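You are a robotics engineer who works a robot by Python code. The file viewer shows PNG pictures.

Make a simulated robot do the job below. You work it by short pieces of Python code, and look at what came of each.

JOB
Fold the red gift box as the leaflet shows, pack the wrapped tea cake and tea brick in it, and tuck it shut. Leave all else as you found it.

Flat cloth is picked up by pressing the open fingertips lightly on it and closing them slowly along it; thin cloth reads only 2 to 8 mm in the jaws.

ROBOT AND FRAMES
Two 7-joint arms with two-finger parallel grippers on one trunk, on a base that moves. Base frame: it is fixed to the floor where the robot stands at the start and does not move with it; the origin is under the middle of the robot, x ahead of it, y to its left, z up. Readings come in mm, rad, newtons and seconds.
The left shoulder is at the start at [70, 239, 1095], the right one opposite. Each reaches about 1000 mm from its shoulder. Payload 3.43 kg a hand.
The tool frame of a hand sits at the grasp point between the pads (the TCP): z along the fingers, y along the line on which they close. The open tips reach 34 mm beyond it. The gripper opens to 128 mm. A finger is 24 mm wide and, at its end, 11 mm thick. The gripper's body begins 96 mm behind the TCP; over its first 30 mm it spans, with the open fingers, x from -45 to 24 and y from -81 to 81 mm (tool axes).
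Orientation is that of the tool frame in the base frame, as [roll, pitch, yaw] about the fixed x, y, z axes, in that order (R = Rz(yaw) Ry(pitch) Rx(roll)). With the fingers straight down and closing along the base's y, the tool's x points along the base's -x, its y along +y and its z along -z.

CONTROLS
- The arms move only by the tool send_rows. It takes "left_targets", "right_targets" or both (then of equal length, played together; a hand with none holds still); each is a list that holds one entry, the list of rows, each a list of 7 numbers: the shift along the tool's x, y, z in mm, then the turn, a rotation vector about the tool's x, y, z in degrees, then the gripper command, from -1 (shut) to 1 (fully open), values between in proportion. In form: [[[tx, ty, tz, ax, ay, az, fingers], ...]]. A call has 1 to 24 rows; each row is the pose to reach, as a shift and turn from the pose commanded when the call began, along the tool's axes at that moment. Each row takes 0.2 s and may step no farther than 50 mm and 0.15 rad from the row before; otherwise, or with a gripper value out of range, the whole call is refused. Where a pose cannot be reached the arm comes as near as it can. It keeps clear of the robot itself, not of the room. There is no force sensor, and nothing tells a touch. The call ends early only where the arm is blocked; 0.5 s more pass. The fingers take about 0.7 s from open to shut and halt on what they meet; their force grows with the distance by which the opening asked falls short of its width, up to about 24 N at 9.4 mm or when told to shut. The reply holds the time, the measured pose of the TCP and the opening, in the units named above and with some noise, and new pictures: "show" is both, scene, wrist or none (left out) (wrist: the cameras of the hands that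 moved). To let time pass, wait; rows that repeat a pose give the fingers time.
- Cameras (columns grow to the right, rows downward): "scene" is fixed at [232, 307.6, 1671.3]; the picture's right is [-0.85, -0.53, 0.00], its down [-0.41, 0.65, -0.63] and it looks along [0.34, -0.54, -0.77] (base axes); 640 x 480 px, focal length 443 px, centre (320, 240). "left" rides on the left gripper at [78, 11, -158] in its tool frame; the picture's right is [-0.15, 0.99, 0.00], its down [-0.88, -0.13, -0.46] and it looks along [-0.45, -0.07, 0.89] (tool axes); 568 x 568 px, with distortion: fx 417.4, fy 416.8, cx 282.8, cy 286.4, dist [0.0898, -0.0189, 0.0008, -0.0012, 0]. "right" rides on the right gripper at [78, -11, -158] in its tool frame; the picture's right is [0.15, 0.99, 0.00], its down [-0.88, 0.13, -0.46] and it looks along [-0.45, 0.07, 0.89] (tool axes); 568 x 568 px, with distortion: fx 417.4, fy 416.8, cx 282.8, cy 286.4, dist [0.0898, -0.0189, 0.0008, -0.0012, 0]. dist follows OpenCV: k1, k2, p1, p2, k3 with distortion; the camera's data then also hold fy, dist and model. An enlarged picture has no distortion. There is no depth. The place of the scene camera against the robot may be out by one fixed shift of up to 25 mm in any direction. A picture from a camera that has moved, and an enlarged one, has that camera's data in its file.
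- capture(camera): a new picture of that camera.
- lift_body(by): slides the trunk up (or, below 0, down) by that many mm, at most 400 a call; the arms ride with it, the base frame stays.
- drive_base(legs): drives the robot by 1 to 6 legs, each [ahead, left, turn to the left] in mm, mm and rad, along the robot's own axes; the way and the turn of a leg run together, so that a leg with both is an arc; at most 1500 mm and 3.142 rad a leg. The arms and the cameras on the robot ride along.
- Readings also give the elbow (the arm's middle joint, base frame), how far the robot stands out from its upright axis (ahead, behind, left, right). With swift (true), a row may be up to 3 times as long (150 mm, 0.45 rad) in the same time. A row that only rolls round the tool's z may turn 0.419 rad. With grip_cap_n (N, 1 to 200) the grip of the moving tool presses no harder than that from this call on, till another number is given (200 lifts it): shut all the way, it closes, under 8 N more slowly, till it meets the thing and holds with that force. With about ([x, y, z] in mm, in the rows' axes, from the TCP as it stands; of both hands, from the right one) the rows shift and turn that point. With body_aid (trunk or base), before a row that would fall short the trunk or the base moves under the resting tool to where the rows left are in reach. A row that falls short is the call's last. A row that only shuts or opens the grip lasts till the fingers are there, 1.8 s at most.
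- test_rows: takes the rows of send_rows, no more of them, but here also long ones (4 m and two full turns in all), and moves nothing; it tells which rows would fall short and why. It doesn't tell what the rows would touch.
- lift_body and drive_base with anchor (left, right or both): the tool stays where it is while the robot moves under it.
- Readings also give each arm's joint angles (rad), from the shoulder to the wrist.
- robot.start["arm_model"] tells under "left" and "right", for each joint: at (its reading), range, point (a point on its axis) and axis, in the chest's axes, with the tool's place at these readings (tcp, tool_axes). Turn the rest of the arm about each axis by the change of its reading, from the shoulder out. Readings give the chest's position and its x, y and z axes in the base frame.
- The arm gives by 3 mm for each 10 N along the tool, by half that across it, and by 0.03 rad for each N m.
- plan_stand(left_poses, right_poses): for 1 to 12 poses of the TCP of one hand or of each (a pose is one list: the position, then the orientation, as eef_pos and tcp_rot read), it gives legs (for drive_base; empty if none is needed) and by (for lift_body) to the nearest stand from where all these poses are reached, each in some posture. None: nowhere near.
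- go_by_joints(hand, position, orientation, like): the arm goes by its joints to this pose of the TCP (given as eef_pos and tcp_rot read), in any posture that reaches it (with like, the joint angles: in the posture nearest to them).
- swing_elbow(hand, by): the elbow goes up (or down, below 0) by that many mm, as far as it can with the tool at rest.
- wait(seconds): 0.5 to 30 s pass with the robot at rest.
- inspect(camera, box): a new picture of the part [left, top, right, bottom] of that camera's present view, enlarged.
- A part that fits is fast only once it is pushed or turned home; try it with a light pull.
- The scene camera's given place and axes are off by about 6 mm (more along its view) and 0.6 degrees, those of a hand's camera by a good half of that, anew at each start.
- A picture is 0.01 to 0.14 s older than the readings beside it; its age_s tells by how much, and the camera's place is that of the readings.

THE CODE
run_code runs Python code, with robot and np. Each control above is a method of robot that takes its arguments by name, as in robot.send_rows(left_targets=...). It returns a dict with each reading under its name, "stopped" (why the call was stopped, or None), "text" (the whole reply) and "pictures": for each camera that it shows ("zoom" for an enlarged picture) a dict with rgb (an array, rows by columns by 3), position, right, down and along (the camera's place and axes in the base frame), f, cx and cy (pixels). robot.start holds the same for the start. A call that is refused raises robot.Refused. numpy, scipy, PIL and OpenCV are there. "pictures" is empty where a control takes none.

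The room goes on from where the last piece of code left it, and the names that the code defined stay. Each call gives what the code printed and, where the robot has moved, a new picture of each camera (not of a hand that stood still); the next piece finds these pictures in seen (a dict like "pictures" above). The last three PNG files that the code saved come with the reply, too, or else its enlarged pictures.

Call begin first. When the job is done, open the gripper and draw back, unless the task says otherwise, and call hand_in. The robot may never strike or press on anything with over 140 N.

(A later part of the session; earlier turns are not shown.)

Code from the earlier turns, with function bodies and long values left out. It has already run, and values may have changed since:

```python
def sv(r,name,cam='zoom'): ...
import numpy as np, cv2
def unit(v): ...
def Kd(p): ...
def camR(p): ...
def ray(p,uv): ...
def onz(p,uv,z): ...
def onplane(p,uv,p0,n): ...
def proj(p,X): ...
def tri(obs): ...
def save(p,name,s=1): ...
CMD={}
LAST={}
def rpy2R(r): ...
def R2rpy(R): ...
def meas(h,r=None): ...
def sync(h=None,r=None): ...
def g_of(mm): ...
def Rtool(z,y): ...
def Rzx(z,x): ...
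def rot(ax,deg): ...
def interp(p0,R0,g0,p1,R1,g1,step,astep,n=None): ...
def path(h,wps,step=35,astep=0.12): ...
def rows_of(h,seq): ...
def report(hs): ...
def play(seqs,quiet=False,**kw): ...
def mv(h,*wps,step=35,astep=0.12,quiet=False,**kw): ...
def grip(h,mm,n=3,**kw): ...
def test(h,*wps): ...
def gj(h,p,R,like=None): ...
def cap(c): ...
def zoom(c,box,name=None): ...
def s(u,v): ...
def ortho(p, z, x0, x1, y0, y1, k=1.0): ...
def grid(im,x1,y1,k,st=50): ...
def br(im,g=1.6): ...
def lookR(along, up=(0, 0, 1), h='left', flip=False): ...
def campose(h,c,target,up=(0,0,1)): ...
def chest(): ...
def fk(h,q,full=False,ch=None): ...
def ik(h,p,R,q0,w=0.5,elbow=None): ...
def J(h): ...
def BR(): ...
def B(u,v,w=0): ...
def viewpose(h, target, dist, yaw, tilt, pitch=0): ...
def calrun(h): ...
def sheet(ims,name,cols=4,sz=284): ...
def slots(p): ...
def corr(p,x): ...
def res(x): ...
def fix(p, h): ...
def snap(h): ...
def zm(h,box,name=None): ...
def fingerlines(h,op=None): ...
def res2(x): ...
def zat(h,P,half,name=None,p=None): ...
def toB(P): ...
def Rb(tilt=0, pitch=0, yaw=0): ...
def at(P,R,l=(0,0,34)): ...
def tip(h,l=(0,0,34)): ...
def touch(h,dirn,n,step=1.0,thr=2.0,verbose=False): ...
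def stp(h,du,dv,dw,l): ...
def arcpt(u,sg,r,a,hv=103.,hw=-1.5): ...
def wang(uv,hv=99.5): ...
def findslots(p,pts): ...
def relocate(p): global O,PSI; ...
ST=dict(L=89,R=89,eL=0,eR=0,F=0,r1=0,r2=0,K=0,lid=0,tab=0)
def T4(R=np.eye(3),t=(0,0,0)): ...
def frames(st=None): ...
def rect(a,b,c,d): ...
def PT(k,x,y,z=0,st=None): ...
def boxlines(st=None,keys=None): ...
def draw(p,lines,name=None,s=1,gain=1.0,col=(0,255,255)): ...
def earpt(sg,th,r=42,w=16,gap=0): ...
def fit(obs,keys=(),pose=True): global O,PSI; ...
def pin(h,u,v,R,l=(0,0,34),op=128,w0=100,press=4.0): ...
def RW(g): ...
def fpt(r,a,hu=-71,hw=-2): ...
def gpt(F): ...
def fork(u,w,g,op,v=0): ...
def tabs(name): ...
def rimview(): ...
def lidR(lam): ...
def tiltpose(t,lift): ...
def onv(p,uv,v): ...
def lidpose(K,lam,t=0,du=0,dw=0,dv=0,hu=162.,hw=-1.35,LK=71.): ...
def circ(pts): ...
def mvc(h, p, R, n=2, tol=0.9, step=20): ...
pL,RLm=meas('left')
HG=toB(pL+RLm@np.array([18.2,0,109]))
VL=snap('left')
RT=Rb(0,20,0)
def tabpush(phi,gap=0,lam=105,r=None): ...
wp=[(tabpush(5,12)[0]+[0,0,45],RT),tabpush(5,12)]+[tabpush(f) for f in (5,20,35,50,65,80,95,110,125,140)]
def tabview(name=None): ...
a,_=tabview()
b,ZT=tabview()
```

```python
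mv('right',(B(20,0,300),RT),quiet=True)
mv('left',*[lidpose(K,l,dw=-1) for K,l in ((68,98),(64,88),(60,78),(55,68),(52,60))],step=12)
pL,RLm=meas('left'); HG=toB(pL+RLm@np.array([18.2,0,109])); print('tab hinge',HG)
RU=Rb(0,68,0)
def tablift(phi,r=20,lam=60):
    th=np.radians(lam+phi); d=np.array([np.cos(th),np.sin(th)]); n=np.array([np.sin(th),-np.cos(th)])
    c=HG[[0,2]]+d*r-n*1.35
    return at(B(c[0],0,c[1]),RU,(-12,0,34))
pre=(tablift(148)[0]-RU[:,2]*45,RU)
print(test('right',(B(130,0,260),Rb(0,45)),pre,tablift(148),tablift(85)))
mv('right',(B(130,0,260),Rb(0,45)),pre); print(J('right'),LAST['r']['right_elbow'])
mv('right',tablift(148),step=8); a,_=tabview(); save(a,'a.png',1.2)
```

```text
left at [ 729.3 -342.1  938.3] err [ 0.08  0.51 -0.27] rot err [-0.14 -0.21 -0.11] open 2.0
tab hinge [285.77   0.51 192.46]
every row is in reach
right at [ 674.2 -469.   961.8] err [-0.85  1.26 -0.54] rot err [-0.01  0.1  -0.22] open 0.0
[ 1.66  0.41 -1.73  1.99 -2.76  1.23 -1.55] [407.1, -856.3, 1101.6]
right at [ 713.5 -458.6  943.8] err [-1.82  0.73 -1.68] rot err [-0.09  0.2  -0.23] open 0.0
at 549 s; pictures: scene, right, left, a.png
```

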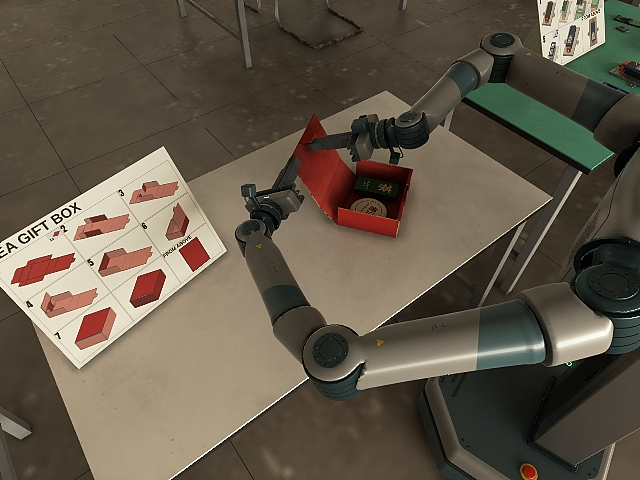

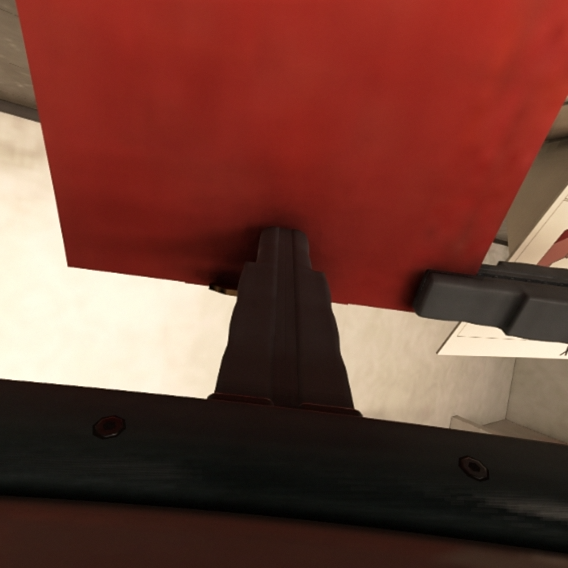

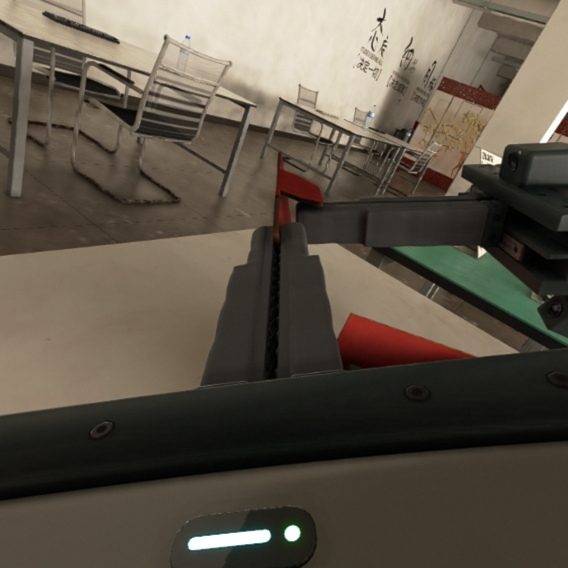

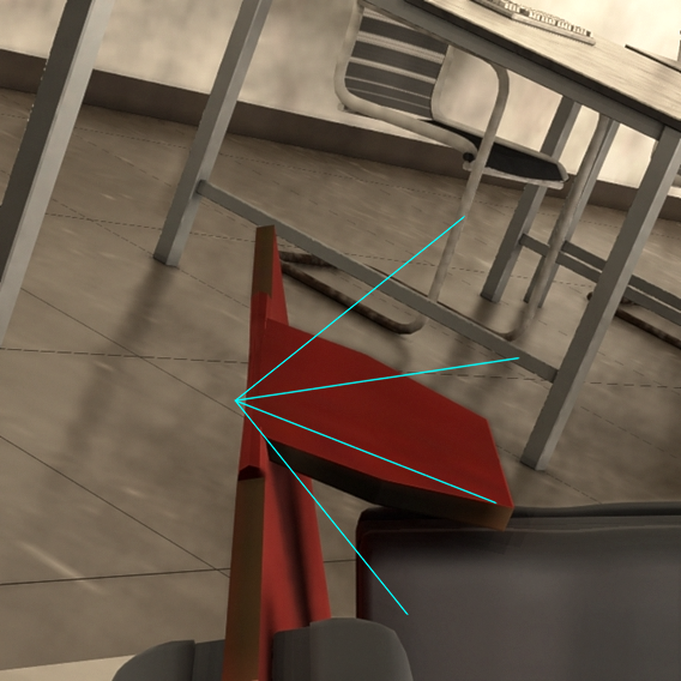

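```python
mv('right',*[tablift(f) for f in (135,120,105,92,82)],step=3); a,_=tabview()
mv('right',*[tablift(f) for f in (105,125,145)],step=6,quiet=True); robot.wait(seconds=1); b,ZT=tabview(); save(np.hstack([a,b]),'a.png',1.2)
```

```text
right at [ 715.3 -458.   965.1] err [-0.44  1.22 -2.22] rot err [-0.04  0.21 -0.22] open 0.0
at 554 s; pictures: scene, a.png
```

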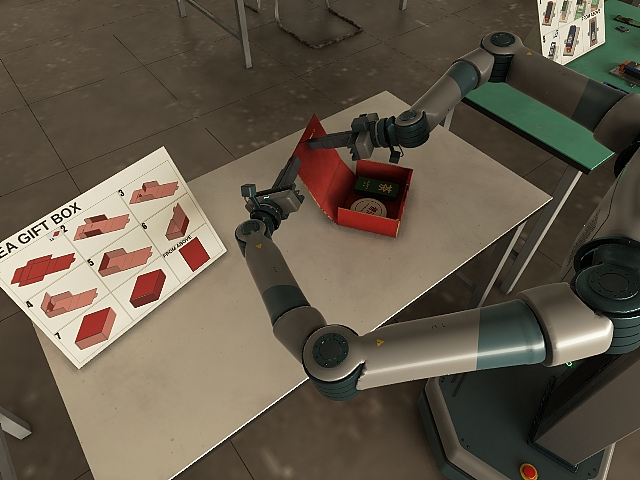

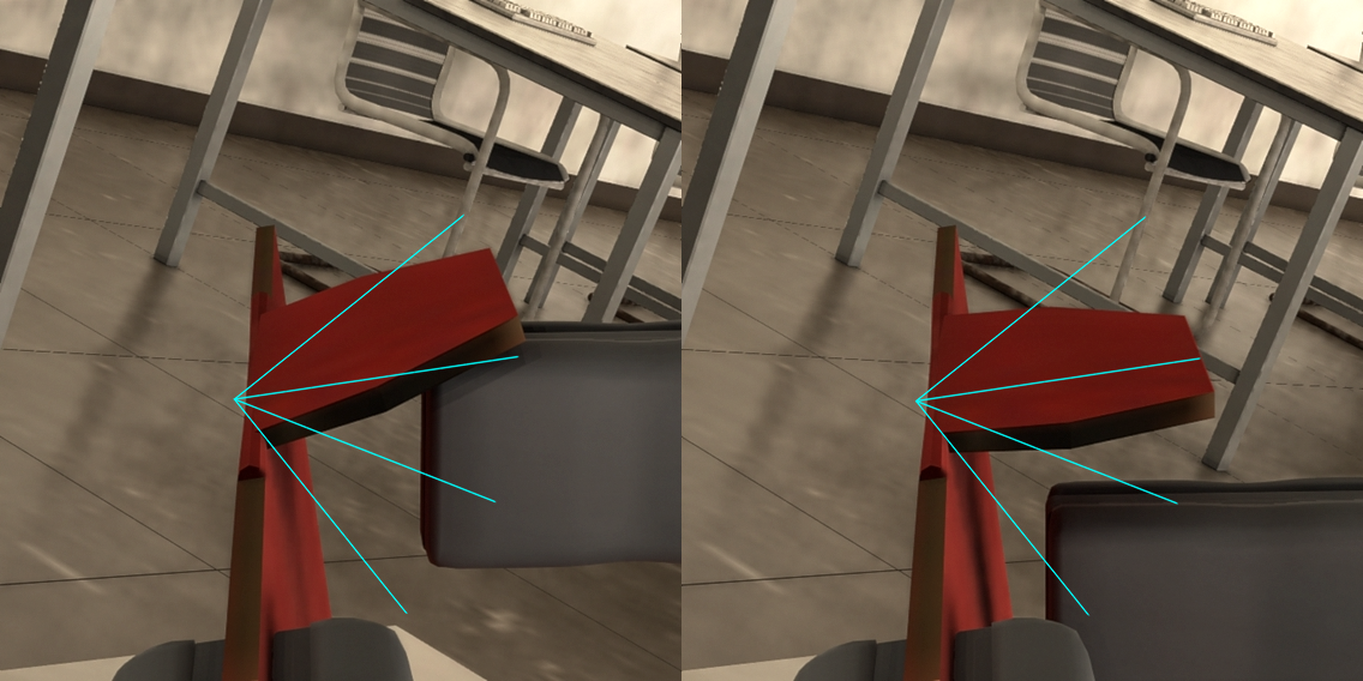

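```python
mv('right',pre,(B(100,0,260),Rb(0,40)),(B(20,-20,220),Rb(0,5,-30),40),astep=0.14,quiet=True)
RQ=Rb(0,0,-90)
mv('right',at(B(5,-20,120),RQ),astep=0.14,quiet=True)
V=snap('right'); draw(V,boxlines(keys=('F','r1','L','R'))+fingerlines('right'),'a.png',1.5,1.3)
```

```text
at 559 s; pictures: scene, right, a.png
```

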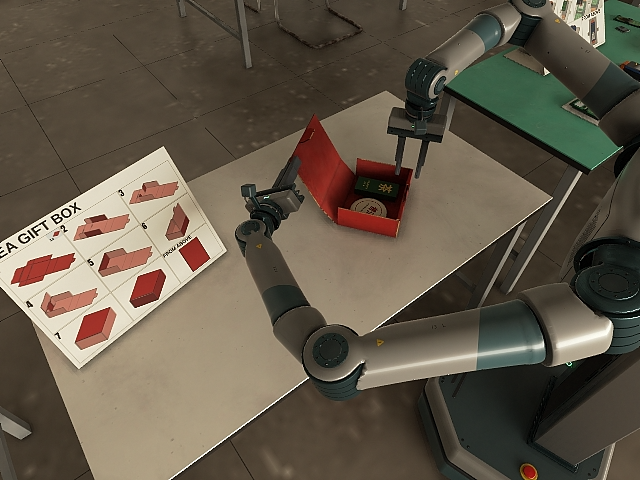

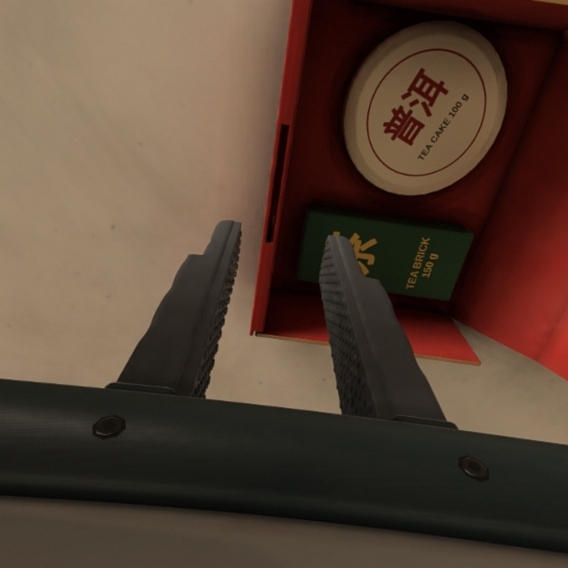

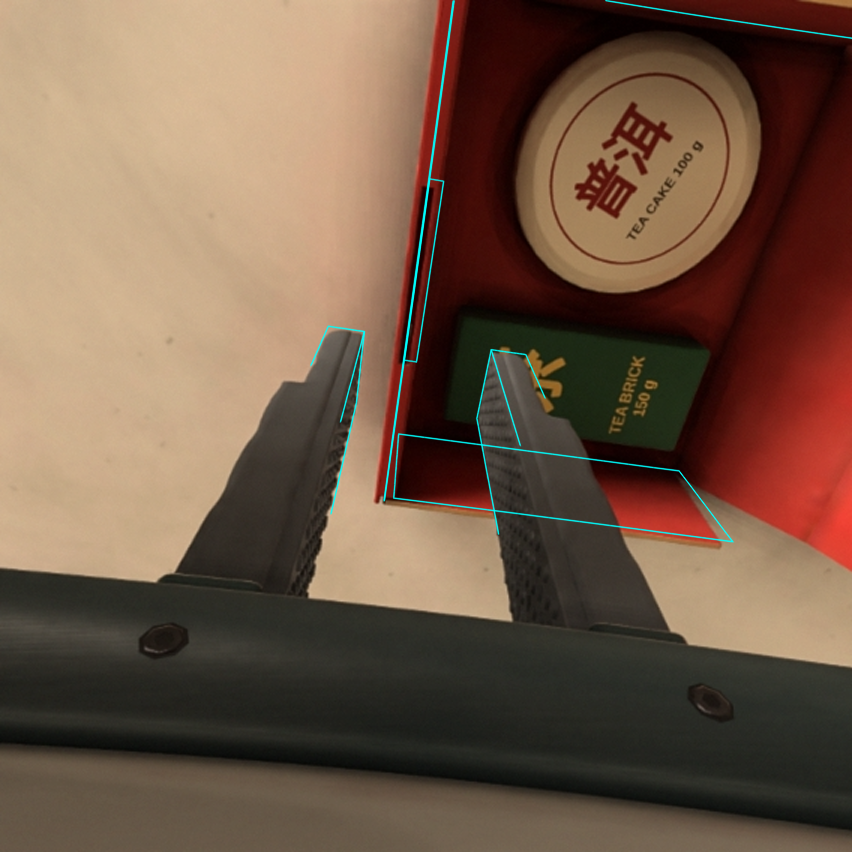

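```python
O=B(-5,-1,0)
mv('right',at(B(5,-10,34),RQ)+(22,),step=15)
grip('right',12,n=2); grip('right',7,n=2)
print(toB(CMD['left'][0]),toB(lidpose(48,60)[0]))
wl=[lidpose(K,l,dw=-0.5,dv=1) for K,l in ((48,66),(47,75),(45,90),(41,105),(36,118),(31,129))]
print(test('left',*wl))
mv('left',*wl,step=10); print(J('left'),LAST['r']['left_elbow'])
Zc=zoom('scene',[300,130,430,250]); save(br(Zc['rgb'],1.4),'a.png',1.3)
```

```text
right at [ 492.3 -528.8  829.3] err [-1.3   2.11 -0.7 ] rot err [-0.06  0.02 -0.11] open 21.7
right at [ 491.1 -529.2  830.1] err [-2.5   1.71  0.1 ] rot err [-0.12  0.   -0.11] open 12.0
right at [ 491.2 -529.2  830.2] err [-2.4   1.71  0.2 ] rot err [-0.12  0.   -0.11] open 9.4
[281.71 110.   176.57] [280.51 109.   174.39]
every row is in reach
left at [ 586.1 -379.4  908.1] err [-0.07  2.04  1.03] rot err [-0.47  0.11  0.1 ] open 2.0
[ 0.89  0.91 -1.07  1.86 -0.51  0.41 -2.13] [285.3, 87.9, 905.2]
at 566 s; pictures: scene, right, left, a.png
```

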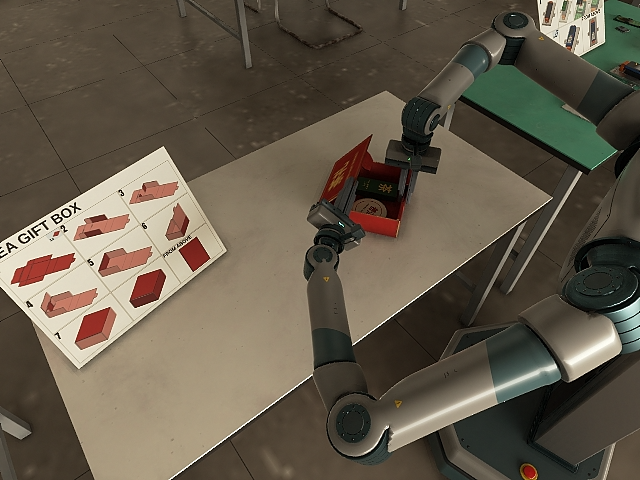

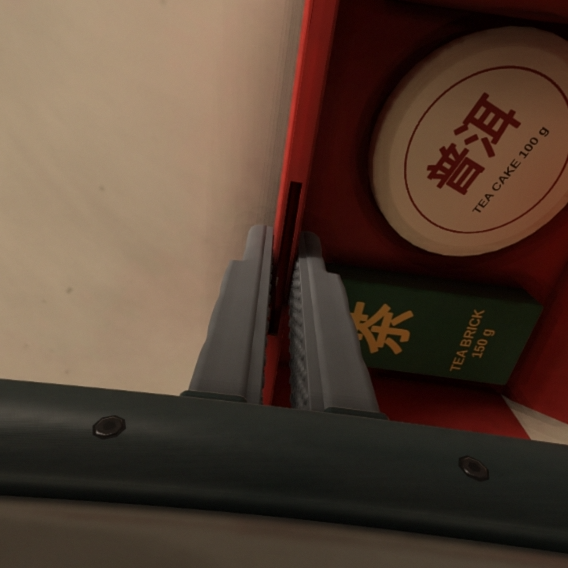

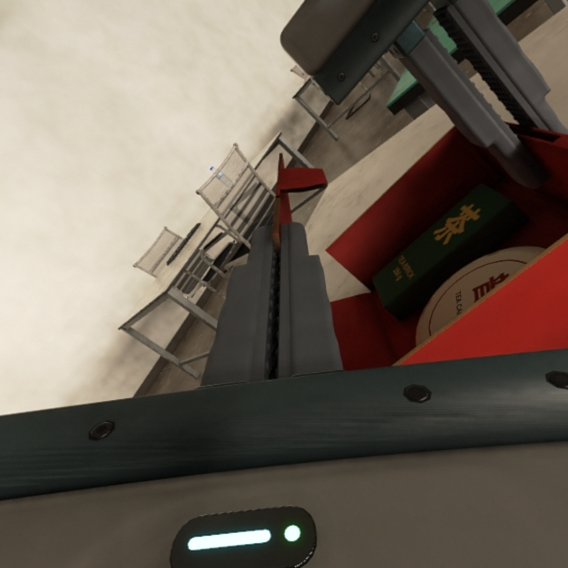

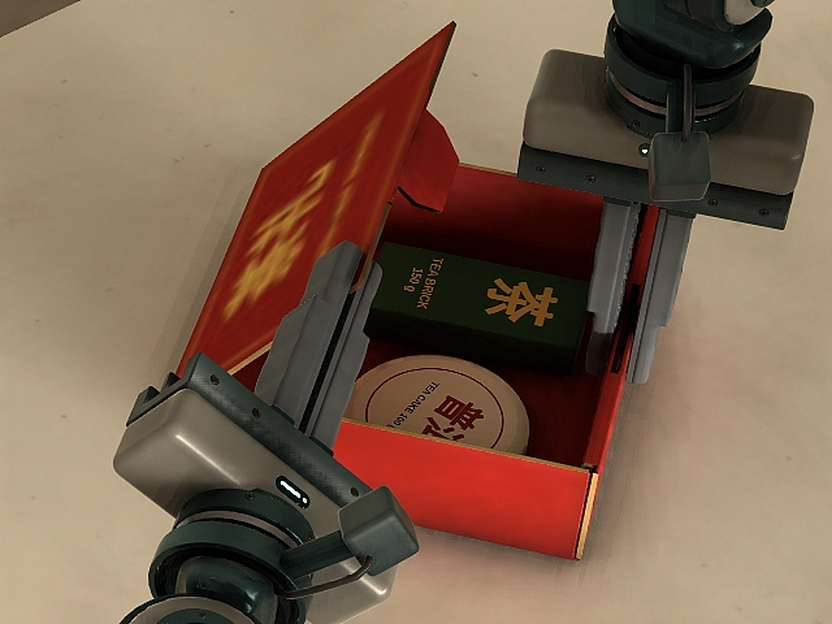

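```python
import inspect as _i
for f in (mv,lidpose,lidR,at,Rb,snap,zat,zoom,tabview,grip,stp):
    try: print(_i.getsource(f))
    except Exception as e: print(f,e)
print(meas('left'),meas('right'))
print(J('left'),J('right'))
r=robot.capture(camera='scene')
zoom('scene',[290,120,440,260],'a.png')
```

```text
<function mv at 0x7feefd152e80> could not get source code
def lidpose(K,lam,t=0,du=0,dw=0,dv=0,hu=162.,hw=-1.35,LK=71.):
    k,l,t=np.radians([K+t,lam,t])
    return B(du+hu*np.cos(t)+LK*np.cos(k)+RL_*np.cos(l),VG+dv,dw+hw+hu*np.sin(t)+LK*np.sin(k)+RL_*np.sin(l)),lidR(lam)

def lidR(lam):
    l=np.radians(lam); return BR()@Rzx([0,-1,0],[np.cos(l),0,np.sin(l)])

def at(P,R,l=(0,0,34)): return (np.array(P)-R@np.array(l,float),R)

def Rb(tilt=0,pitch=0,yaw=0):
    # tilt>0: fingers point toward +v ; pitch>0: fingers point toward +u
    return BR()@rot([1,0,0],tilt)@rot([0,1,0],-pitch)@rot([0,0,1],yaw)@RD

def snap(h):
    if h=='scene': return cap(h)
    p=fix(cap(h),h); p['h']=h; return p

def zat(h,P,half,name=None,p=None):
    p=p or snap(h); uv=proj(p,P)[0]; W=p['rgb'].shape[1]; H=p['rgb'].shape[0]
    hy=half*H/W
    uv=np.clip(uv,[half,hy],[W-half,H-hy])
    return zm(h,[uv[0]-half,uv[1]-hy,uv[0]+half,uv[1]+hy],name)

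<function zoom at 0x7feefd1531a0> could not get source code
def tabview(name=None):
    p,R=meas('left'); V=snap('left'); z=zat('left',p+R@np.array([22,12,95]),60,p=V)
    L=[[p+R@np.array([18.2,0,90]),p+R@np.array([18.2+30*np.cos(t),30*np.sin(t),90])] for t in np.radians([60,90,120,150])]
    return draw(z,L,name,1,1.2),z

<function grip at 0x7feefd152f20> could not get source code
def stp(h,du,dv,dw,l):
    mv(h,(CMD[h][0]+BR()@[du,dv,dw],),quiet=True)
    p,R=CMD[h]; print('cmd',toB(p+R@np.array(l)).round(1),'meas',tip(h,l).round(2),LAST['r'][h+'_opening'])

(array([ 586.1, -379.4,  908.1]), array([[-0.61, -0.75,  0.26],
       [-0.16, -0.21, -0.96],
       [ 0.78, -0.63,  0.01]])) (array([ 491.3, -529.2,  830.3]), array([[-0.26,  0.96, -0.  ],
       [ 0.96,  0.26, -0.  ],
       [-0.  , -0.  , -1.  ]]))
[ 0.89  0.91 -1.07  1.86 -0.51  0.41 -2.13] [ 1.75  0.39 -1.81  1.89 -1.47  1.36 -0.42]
at 566 s; pictures: a.png
```

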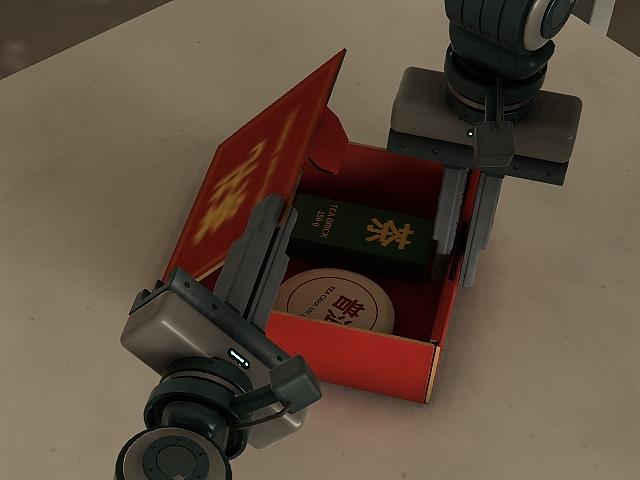

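```python
mv('left',lidpose(28,135,dw=-0.5,dv=1),lidpose(25,140,dw=-0.5,dv=1),step=10,astep=0.05)
print(LAST['r']['left_opening'],toB(meas('left')[0]),toB(CMD['left'][0]),J('left'))
zoom('scene',[290,120,440,260],'a.png')
save(snap('left'),'b.png') if False else None
```

```text
left at [ 570.2 -383.2  884.5] err [-0.61  2.41  3.07] rot err [-0.39  0.13 -0.03] open 2.0
2.0 [117.62 112.49 122.5 ] [117.57 110.   119.43] [ 0.79  0.89 -1.    1.89 -0.59  0.41 -2.31]
at 568 s; pictures: scene, left, a.png
```

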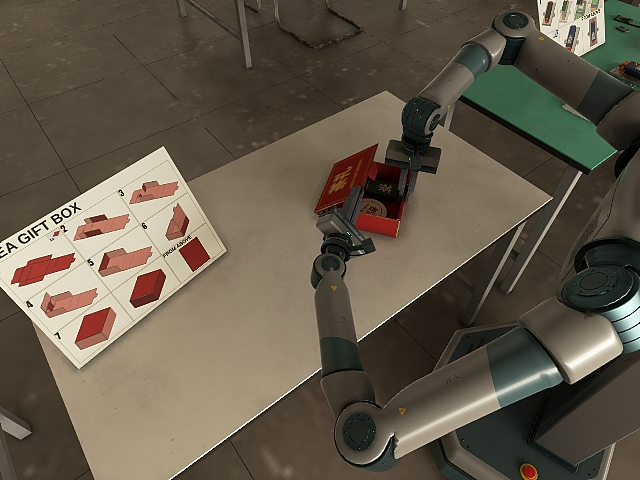

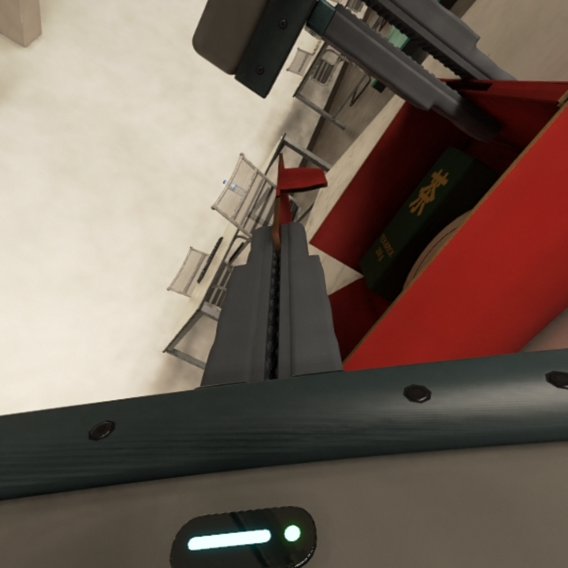

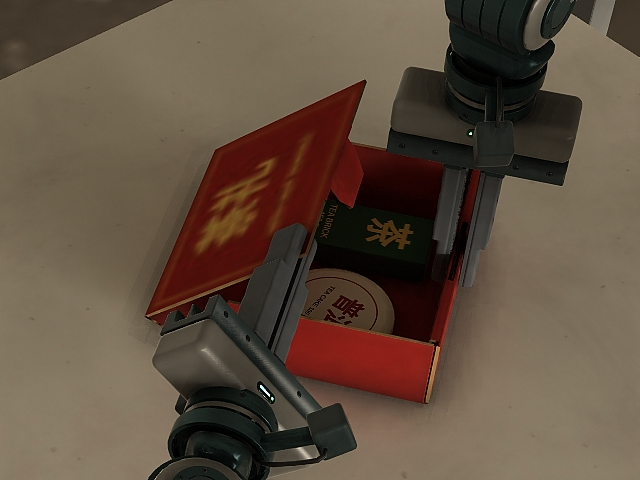

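```python
mv('left',lidpose(22,146,dw=-0.5,dv=0),step=8,astep=0.04)
print(LAST['r']['left_opening'],toB(meas('left')[0]),toB(CMD['left'][0]),J('left'))
robot.wait(seconds=1.5)
zoom('scene',[290,120,440,260],'a.png')
```

```text
left at [ 562.6 -386.9  867.3] err [-1.26  1.63  1.15] rot err [-0.34 -0.17 -0.24] open 2.0
2.0 [109.31 110.91 105.3 ] [110.11 109.   104.15] [ 0.73  0.87 -0.96  1.89 -0.63  0.42 -2.42]
at 570 s; pictures: scene, left, a.png
```

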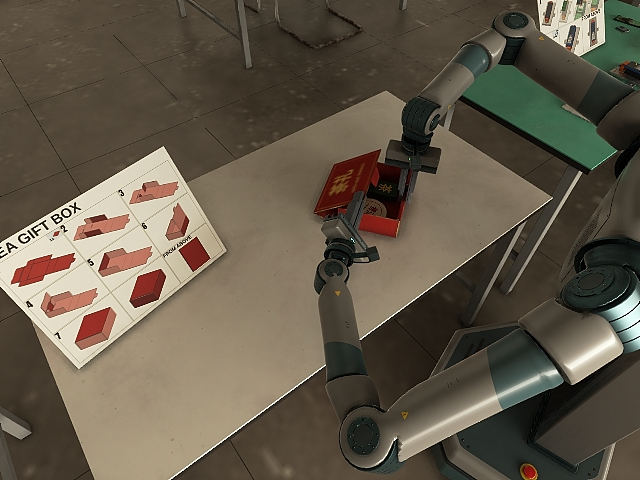

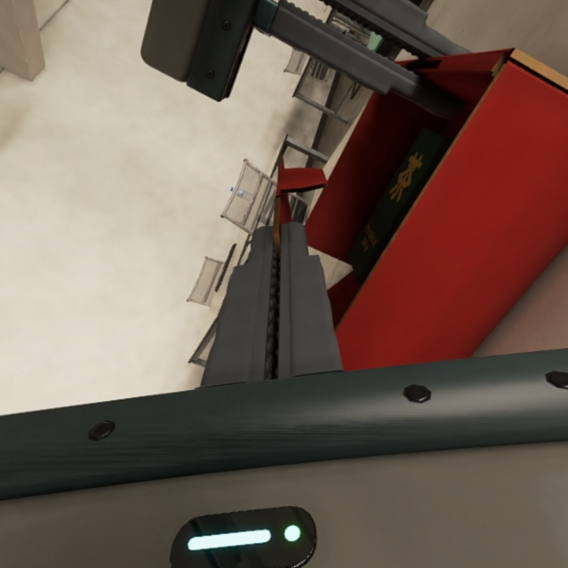

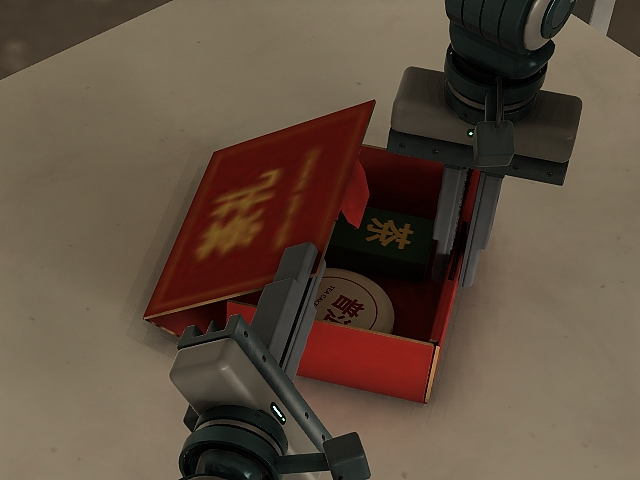

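```python
mv('left',lidpose(26,137,dw=-0.5,dv=0),lidpose(33,128,dw=-0.5,dv=0),lidpose(42,126,dw=-0.5,dv=0),step=12,astep=0.06)
print(LAST['r']['left_opening'],toB(meas('left')[0]),toB(CMD['left'][0]),J('left'))
grip('right',24,3)
RQ=Rb(0,0,-90)
mv('right',at(B(5,-10,60),RQ),at(B(3,-10,110),RQ),step=15)
zoom('scene',[290,120,440,260],'a.png')
```

```text
left at [ 585.  -381.2  922.6] err [0.68 1.78 0.06] rot err [-0.28 -0.22 -0.26] open 2.0
2.0 [132.42 110.54 160.6 ] [131.3  109.   160.54] [ 0.93  0.92 -1.1   1.88 -0.49  0.4  -2.07]
right at [ 491.5 -529.   830.4] err [-2.1   1.91  0.4 ] rot err [-0.25  0.26 -0.11] open 24.5
right at [ 490.9 -528.5  905.3] err [-0.77  2.93 -0.7 ] rot err [-0.22  0.15 -0.11] open 24.5
at 575 s; pictures: scene, right, left, a.png
```

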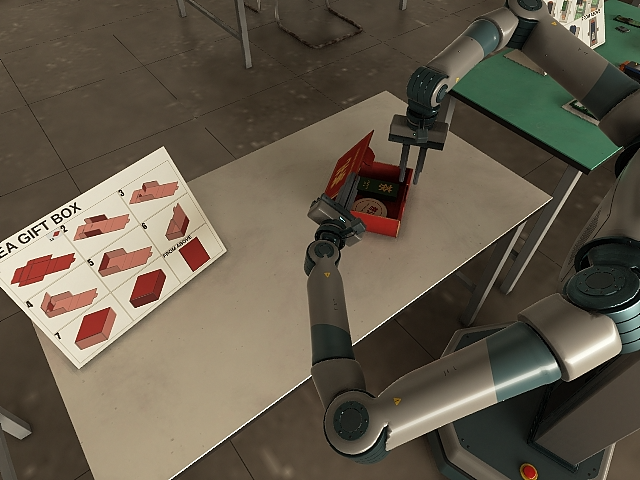

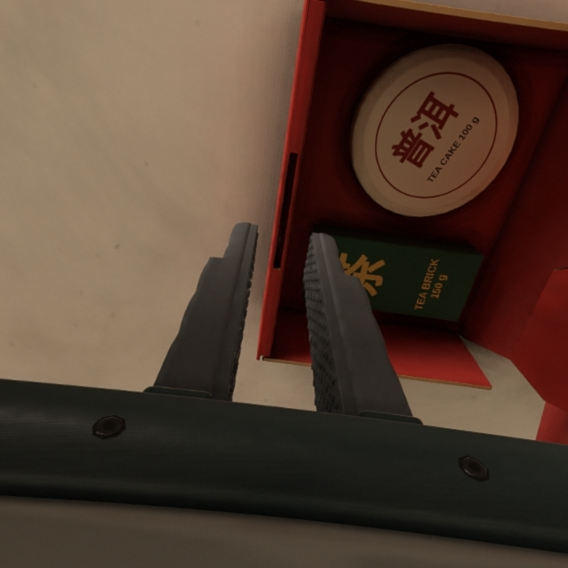

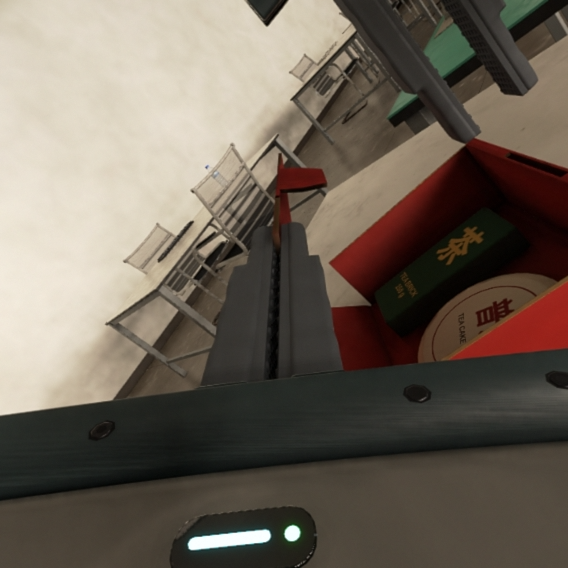

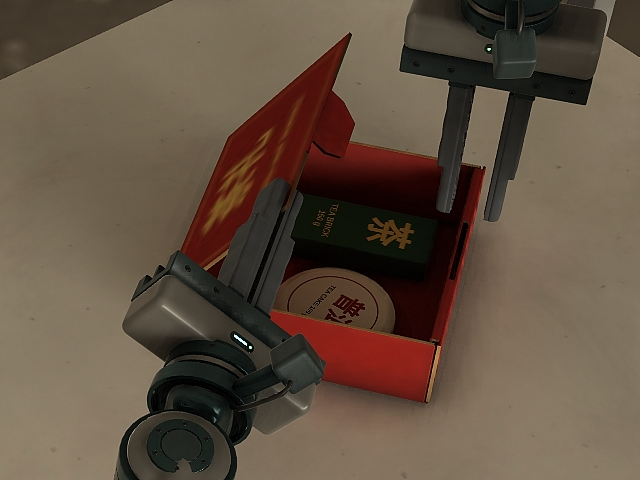

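```python
RS=Rb(0,18,0); SP=(-12,0,34)
wps=[at(B(-35,-5,125),RQ),at(B(-35,0,115),RS,SP)+(100,),at(B(-22,0,24),RS,SP)]
print(test('right',*wps))
```

```text
every row is in reach
at 575 s; pictures: scene
```

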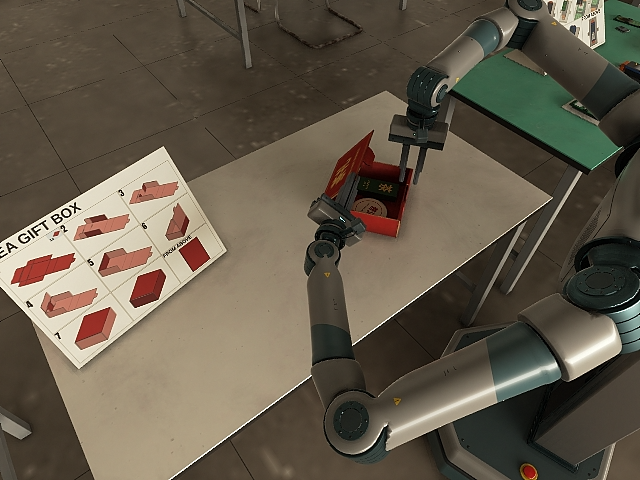

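```python
mv('right',*wps,step=30,astep=0.14)
print(J('right'),tip('right',SP))
p=snap('right'); 
draw(p,boxlines(ST,None) if False else [[B(0,-101.5,68.5),B(0,101.5,68.5)],[B(5,-34,68.5),B(5,34,68.5)],[B(0,-101.5,-2.7),B(0,101.5,-2.7)],[B(0,101.5,65.5),B(160,101.5,65.5)],[B(0,-101.5,65.5),B(160,-101.5,65.5)]],'a.png',1.5,1.5)
```

```text
right at [ 443.2 -534.1  814.4] err [-0.57 -0.03 -0.23] rot err [-0.02 -0.05 -0.27] open 100.1
[ 1.7   0.47 -1.83  2.29 -1.94  1.33 -1.57] [-22.53   0.01  23.79]
at 579 s; pictures: scene, right, a.png
```

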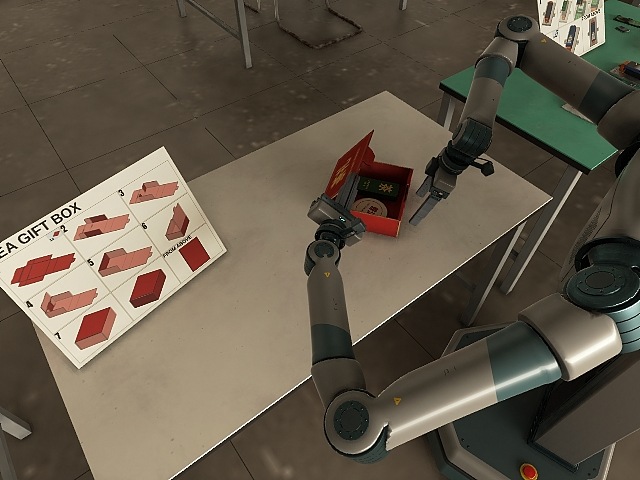

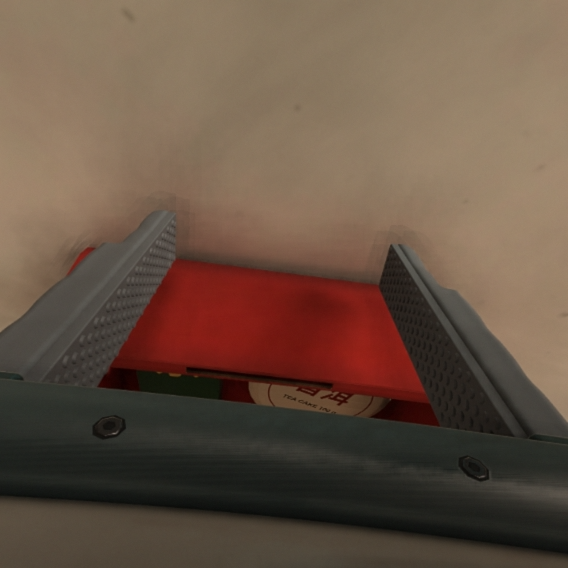

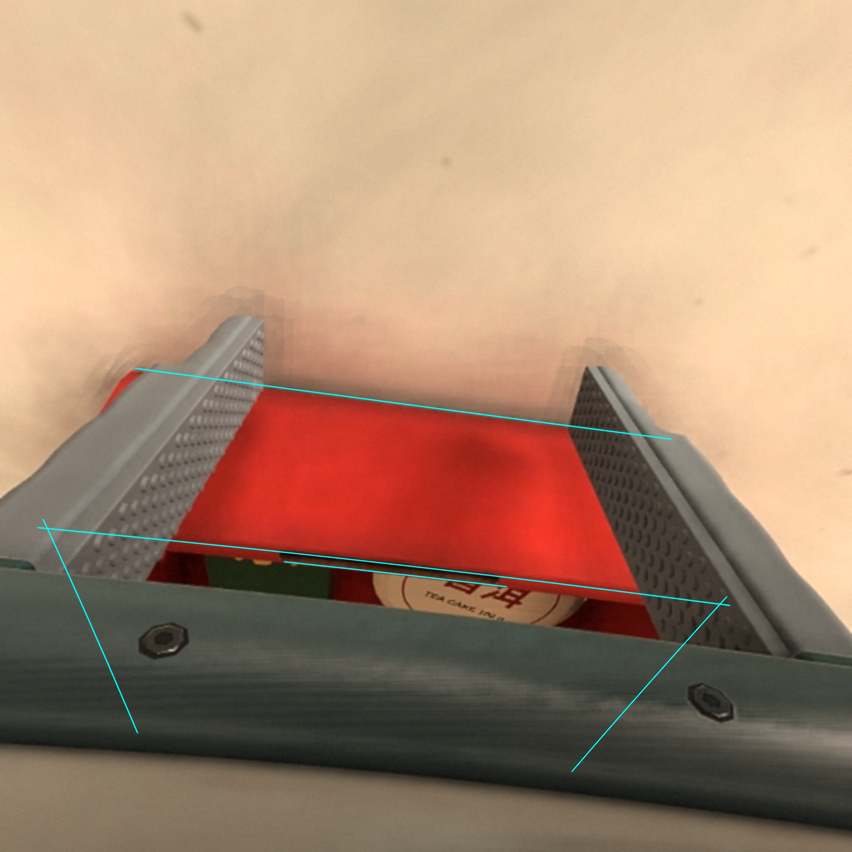

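```python
mv('right',at(B(-3,0,23),RS,SP),step=8)
print(J('right'),tip('right',SP))
p=snap('right')
def slotlines(w=68.5,u0=5,v0=0):
    return [[B(u0-2.25,v0-34,w),B(u0-2.25,v0+34,w)],[B(u0+2.25,v0-34,w),B(u0+2.25,v0+34,w)],[B(u0-2.25,v0-34,w),B(u0+2.25,v0-34,w)],[B(u0-2.25,v0+34,w),B(u0+2.25,v0+34,w)]]
z=zat('right',B(5,0,68.5),150,p=p)
draw(z,slotlines()+[[B(0,-101.5,-2.7),B(0,101.5,-2.7)]],'a.png',1.5,1.5)
```

```text
right at [ 462.  -527.2  812.8] err [-0.11  1.9  -0.83] rot err [-0.02 -0.05 -0.27] open 100.1
[ 1.7   0.46 -1.83  2.23 -1.93  1.31 -1.62] [-2.58  1.74 22.19]
at 580 s; pictures: scene, right, a.png
```

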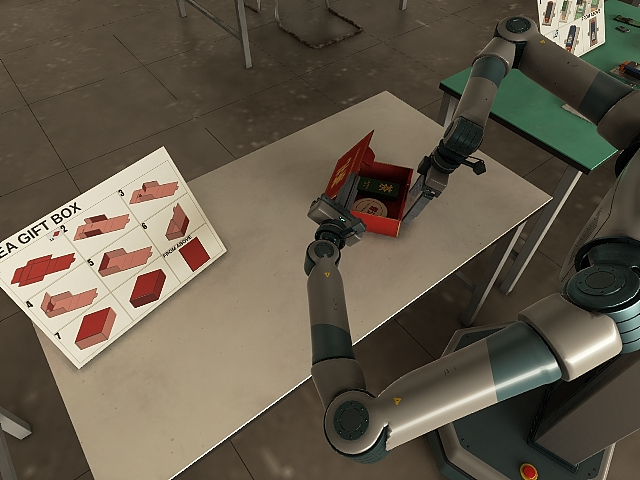

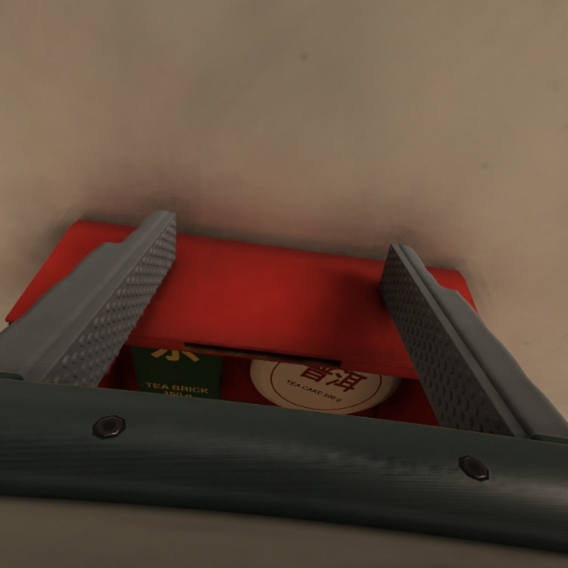

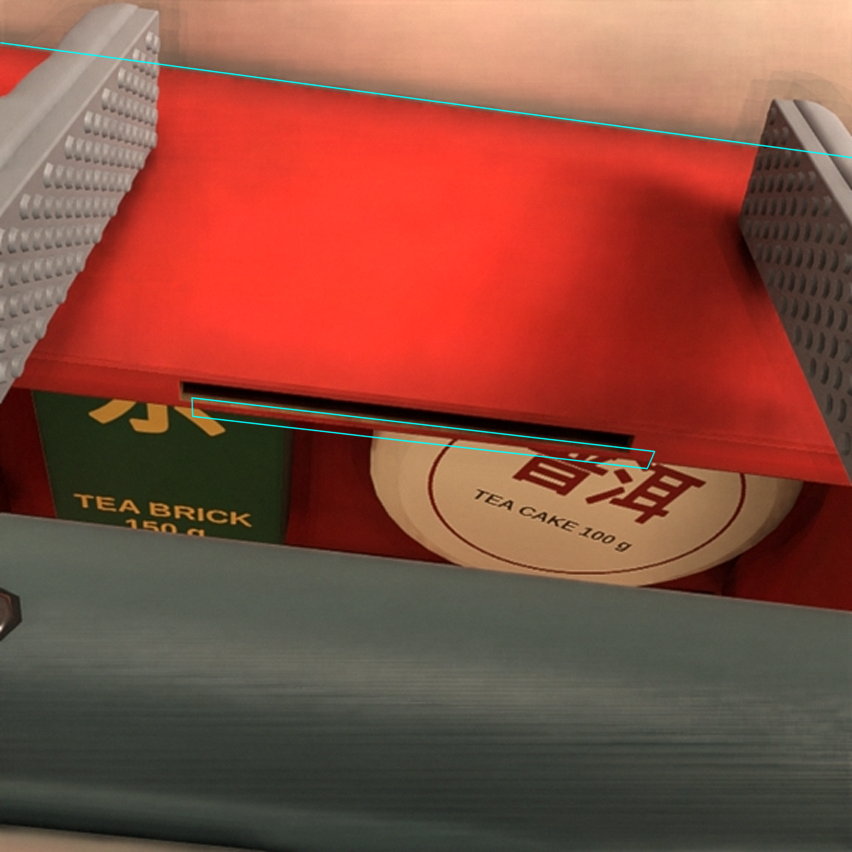

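```python
mv('right',at(B(-1,-1.5,23),RS,SP),step=8)
mv('left',lidpose(52,131,dw=-0.5),lidpose(62,137,dw=-0.5,du=-1),lidpose(72,145,dw=-0.5,du=-2),step=12,astep=0.06)
print(LAST['r']['left_opening'],toB(meas('left')[0]),toB(CMD['left'][0]),J('left'))
zoom('scene',[290,120,440,260],'a.png')
```

```text
right at [ 462.5 -529.1  811.6] err [-1.93  0.92 -2.03] rot err [-0.02 -0.05 -0.15] open 100.1
left at [ 520.5 -399.3  909.7] err [-0.43  0.89  0.58] rot err [-0.02 -0.06  0.29] open 2.0
2.0 [ 65.44 109.97 147.7 ] [ 65.62 109.   147.12] [ 0.82  0.96 -1.07  2.08 -0.68  0.26 -2.27]
at 582 s; pictures: scene, left, a.png
```

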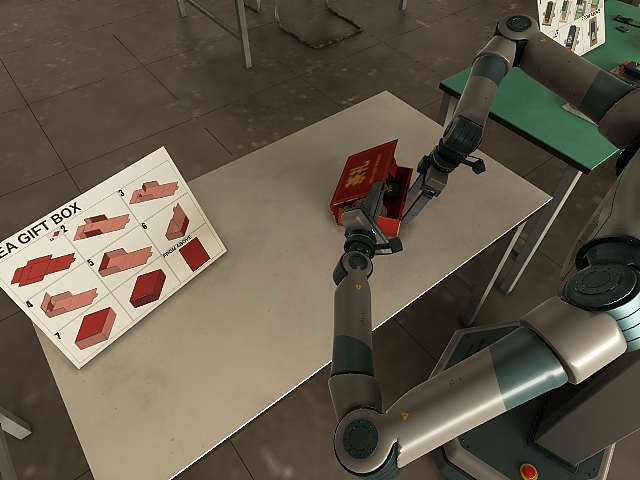

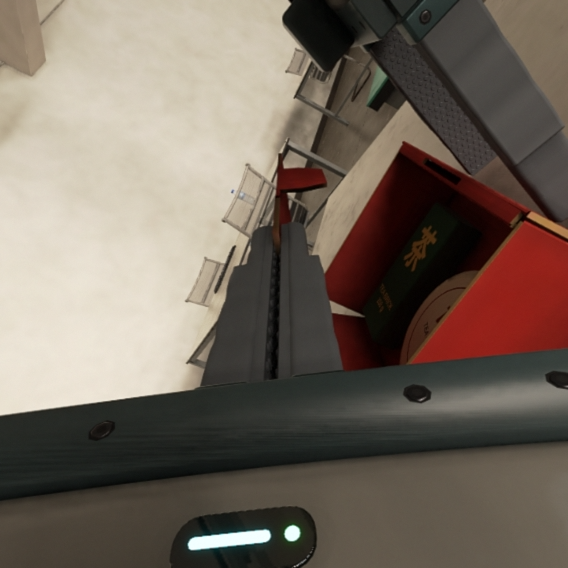

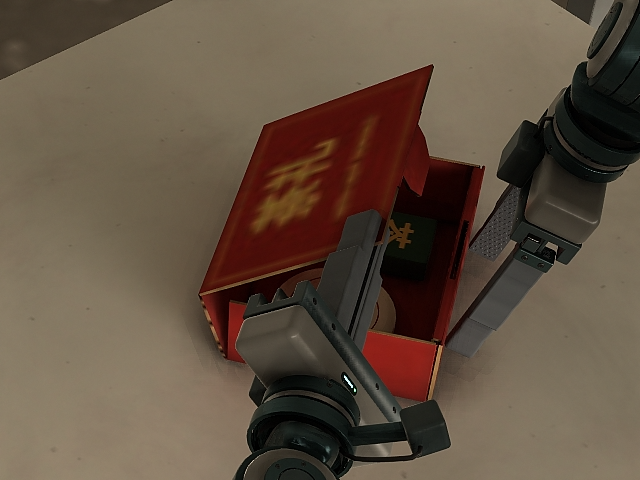

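```python
mv('left',lidpose(78,151,dw=-0.5,du=-2,dv=-1),lidpose(83,157,dw=-0.5,du=-2,dv=-1),step=10,astep=0.05)
print(LAST['r']['left_opening'],toB(meas('left')[0]),toB(CMD['left'][0]),J('left'))
zoom('scene',[290,120,440,260],'a.png')
V=snap('left'); zL=zat('left',B(8,0,85),110,p=V)
draw(zL,slotlines(),'b.png',1.5,1.5)
p=snap('right'); z=zat('right',B(5,0,72),150,p=p)
draw(z,slotlines(),'c.png',1.5,1.5)
```

```text
left at [ 495.3 -408.1  887. ] err [0.82 0.3  0.9 ] rot err [-0.1   0.01  0.07] open 2.0
2.0 [ 38.81 108.08 125.  ] [ 37.94 108.   124.1 ] [ 0.74  0.95 -1.06  2.13 -0.76  0.22 -2.46]
at 584 s; pictures: scene, left, a.png, b.png, c.png
```

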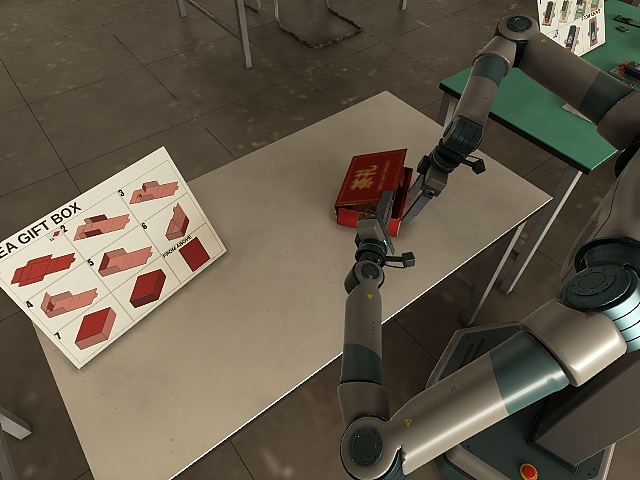

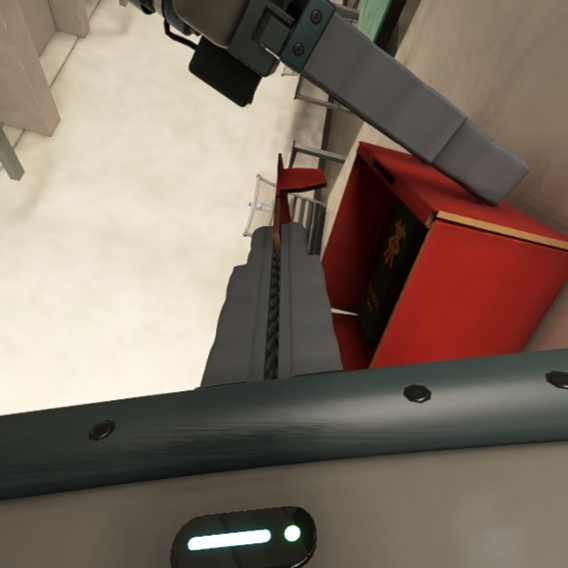

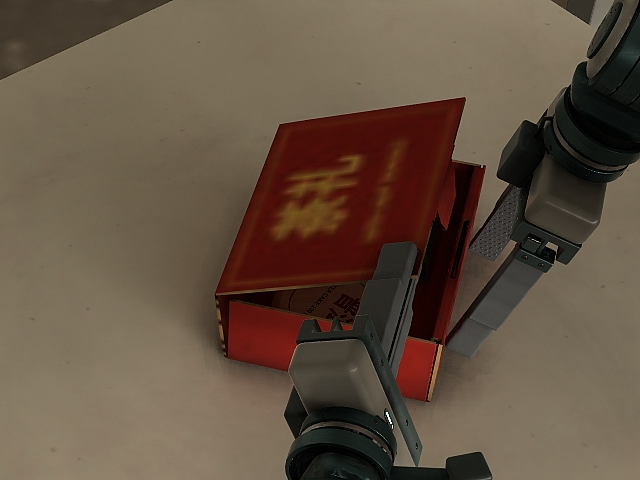

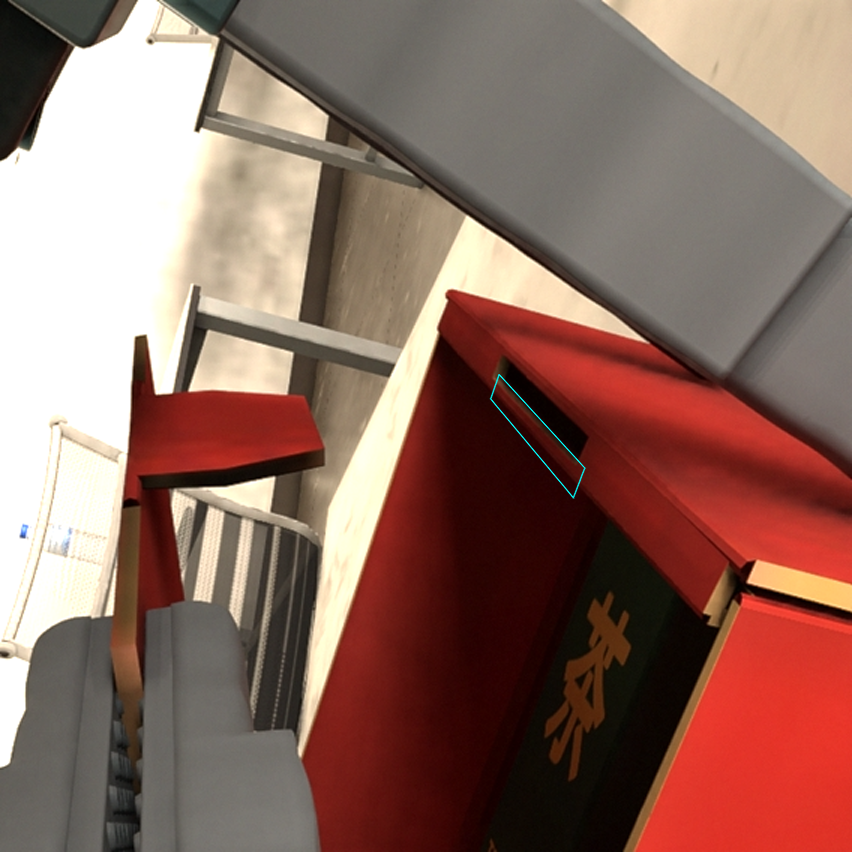

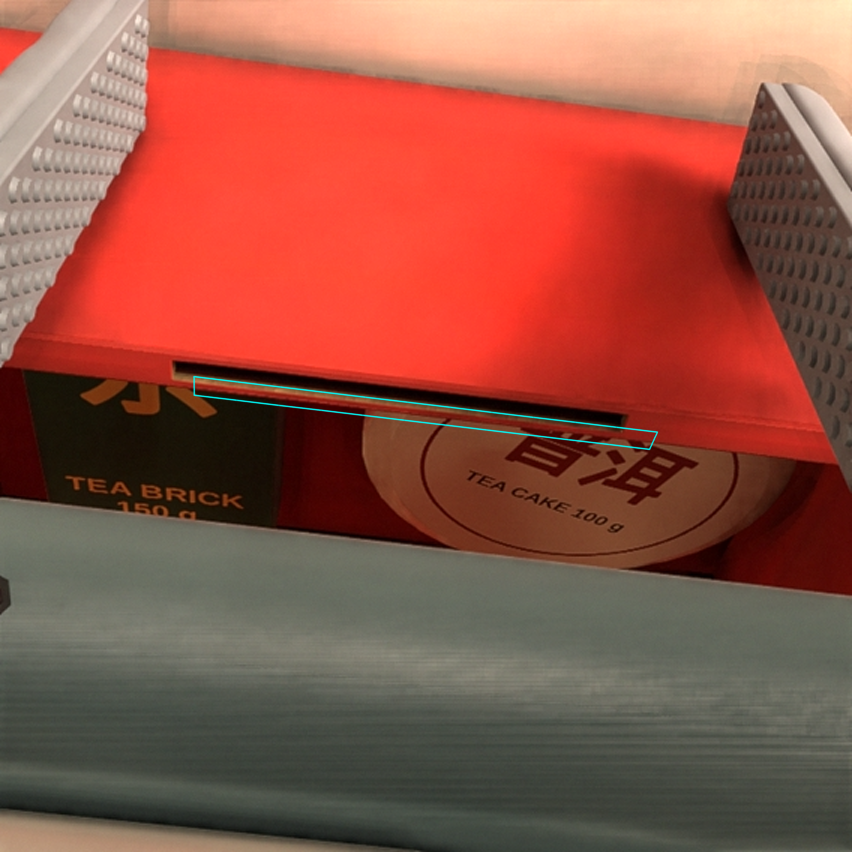

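```python
for a,b in (((173,361),(505,358)),((628,415),(588,436))):
    o=tri([(z,s(*a)),(zL,s(*b))]); print(o if not isinstance(o,np.ndarray) else toB(o))
    try: print(toB(o[0]))
    except Exception as e: pass
for nm,uv,v in (('slot far front',(505,358),-36),('slot far back',(495,376),-36),('slot near front',(588,436),32),('slot near back',(578,460),32),('tip near out',(324,448),18),('tip near in',(324,465),18),('tip far out',(305,396),-20),('root near',(142,477),29),('root far',(157,394),-31)):
    print(nm,onv(zL,s(*uv),v).round(1))
```

```text
(array([ 496.14, -558.16,  829.83]), [0.2, 0.2])
[  0.31 -36.96  67.83]
(array([ 477.98, -494.87,  830.3 ]), [0.3, 0.3])
[-0.64 28.88 68.3 ]
slot far front [  0.1 -36.   67.9]
slot far back [  3.5 -36.   68.5]
slot near front [-1.3 32.  69. ]
slot near back [ 2.3 32.  69.2]
tip near out [ 12.8  18.  103.2]
tip near in [ 15.3  18.  102.4]
tip far out [ 12.8 -20.  103.2]
root near [ 21.4  29.  129.7]
root far [ 21.1 -31.  127.7]
at 584 s; pictures: none, as the robot has not moved
```

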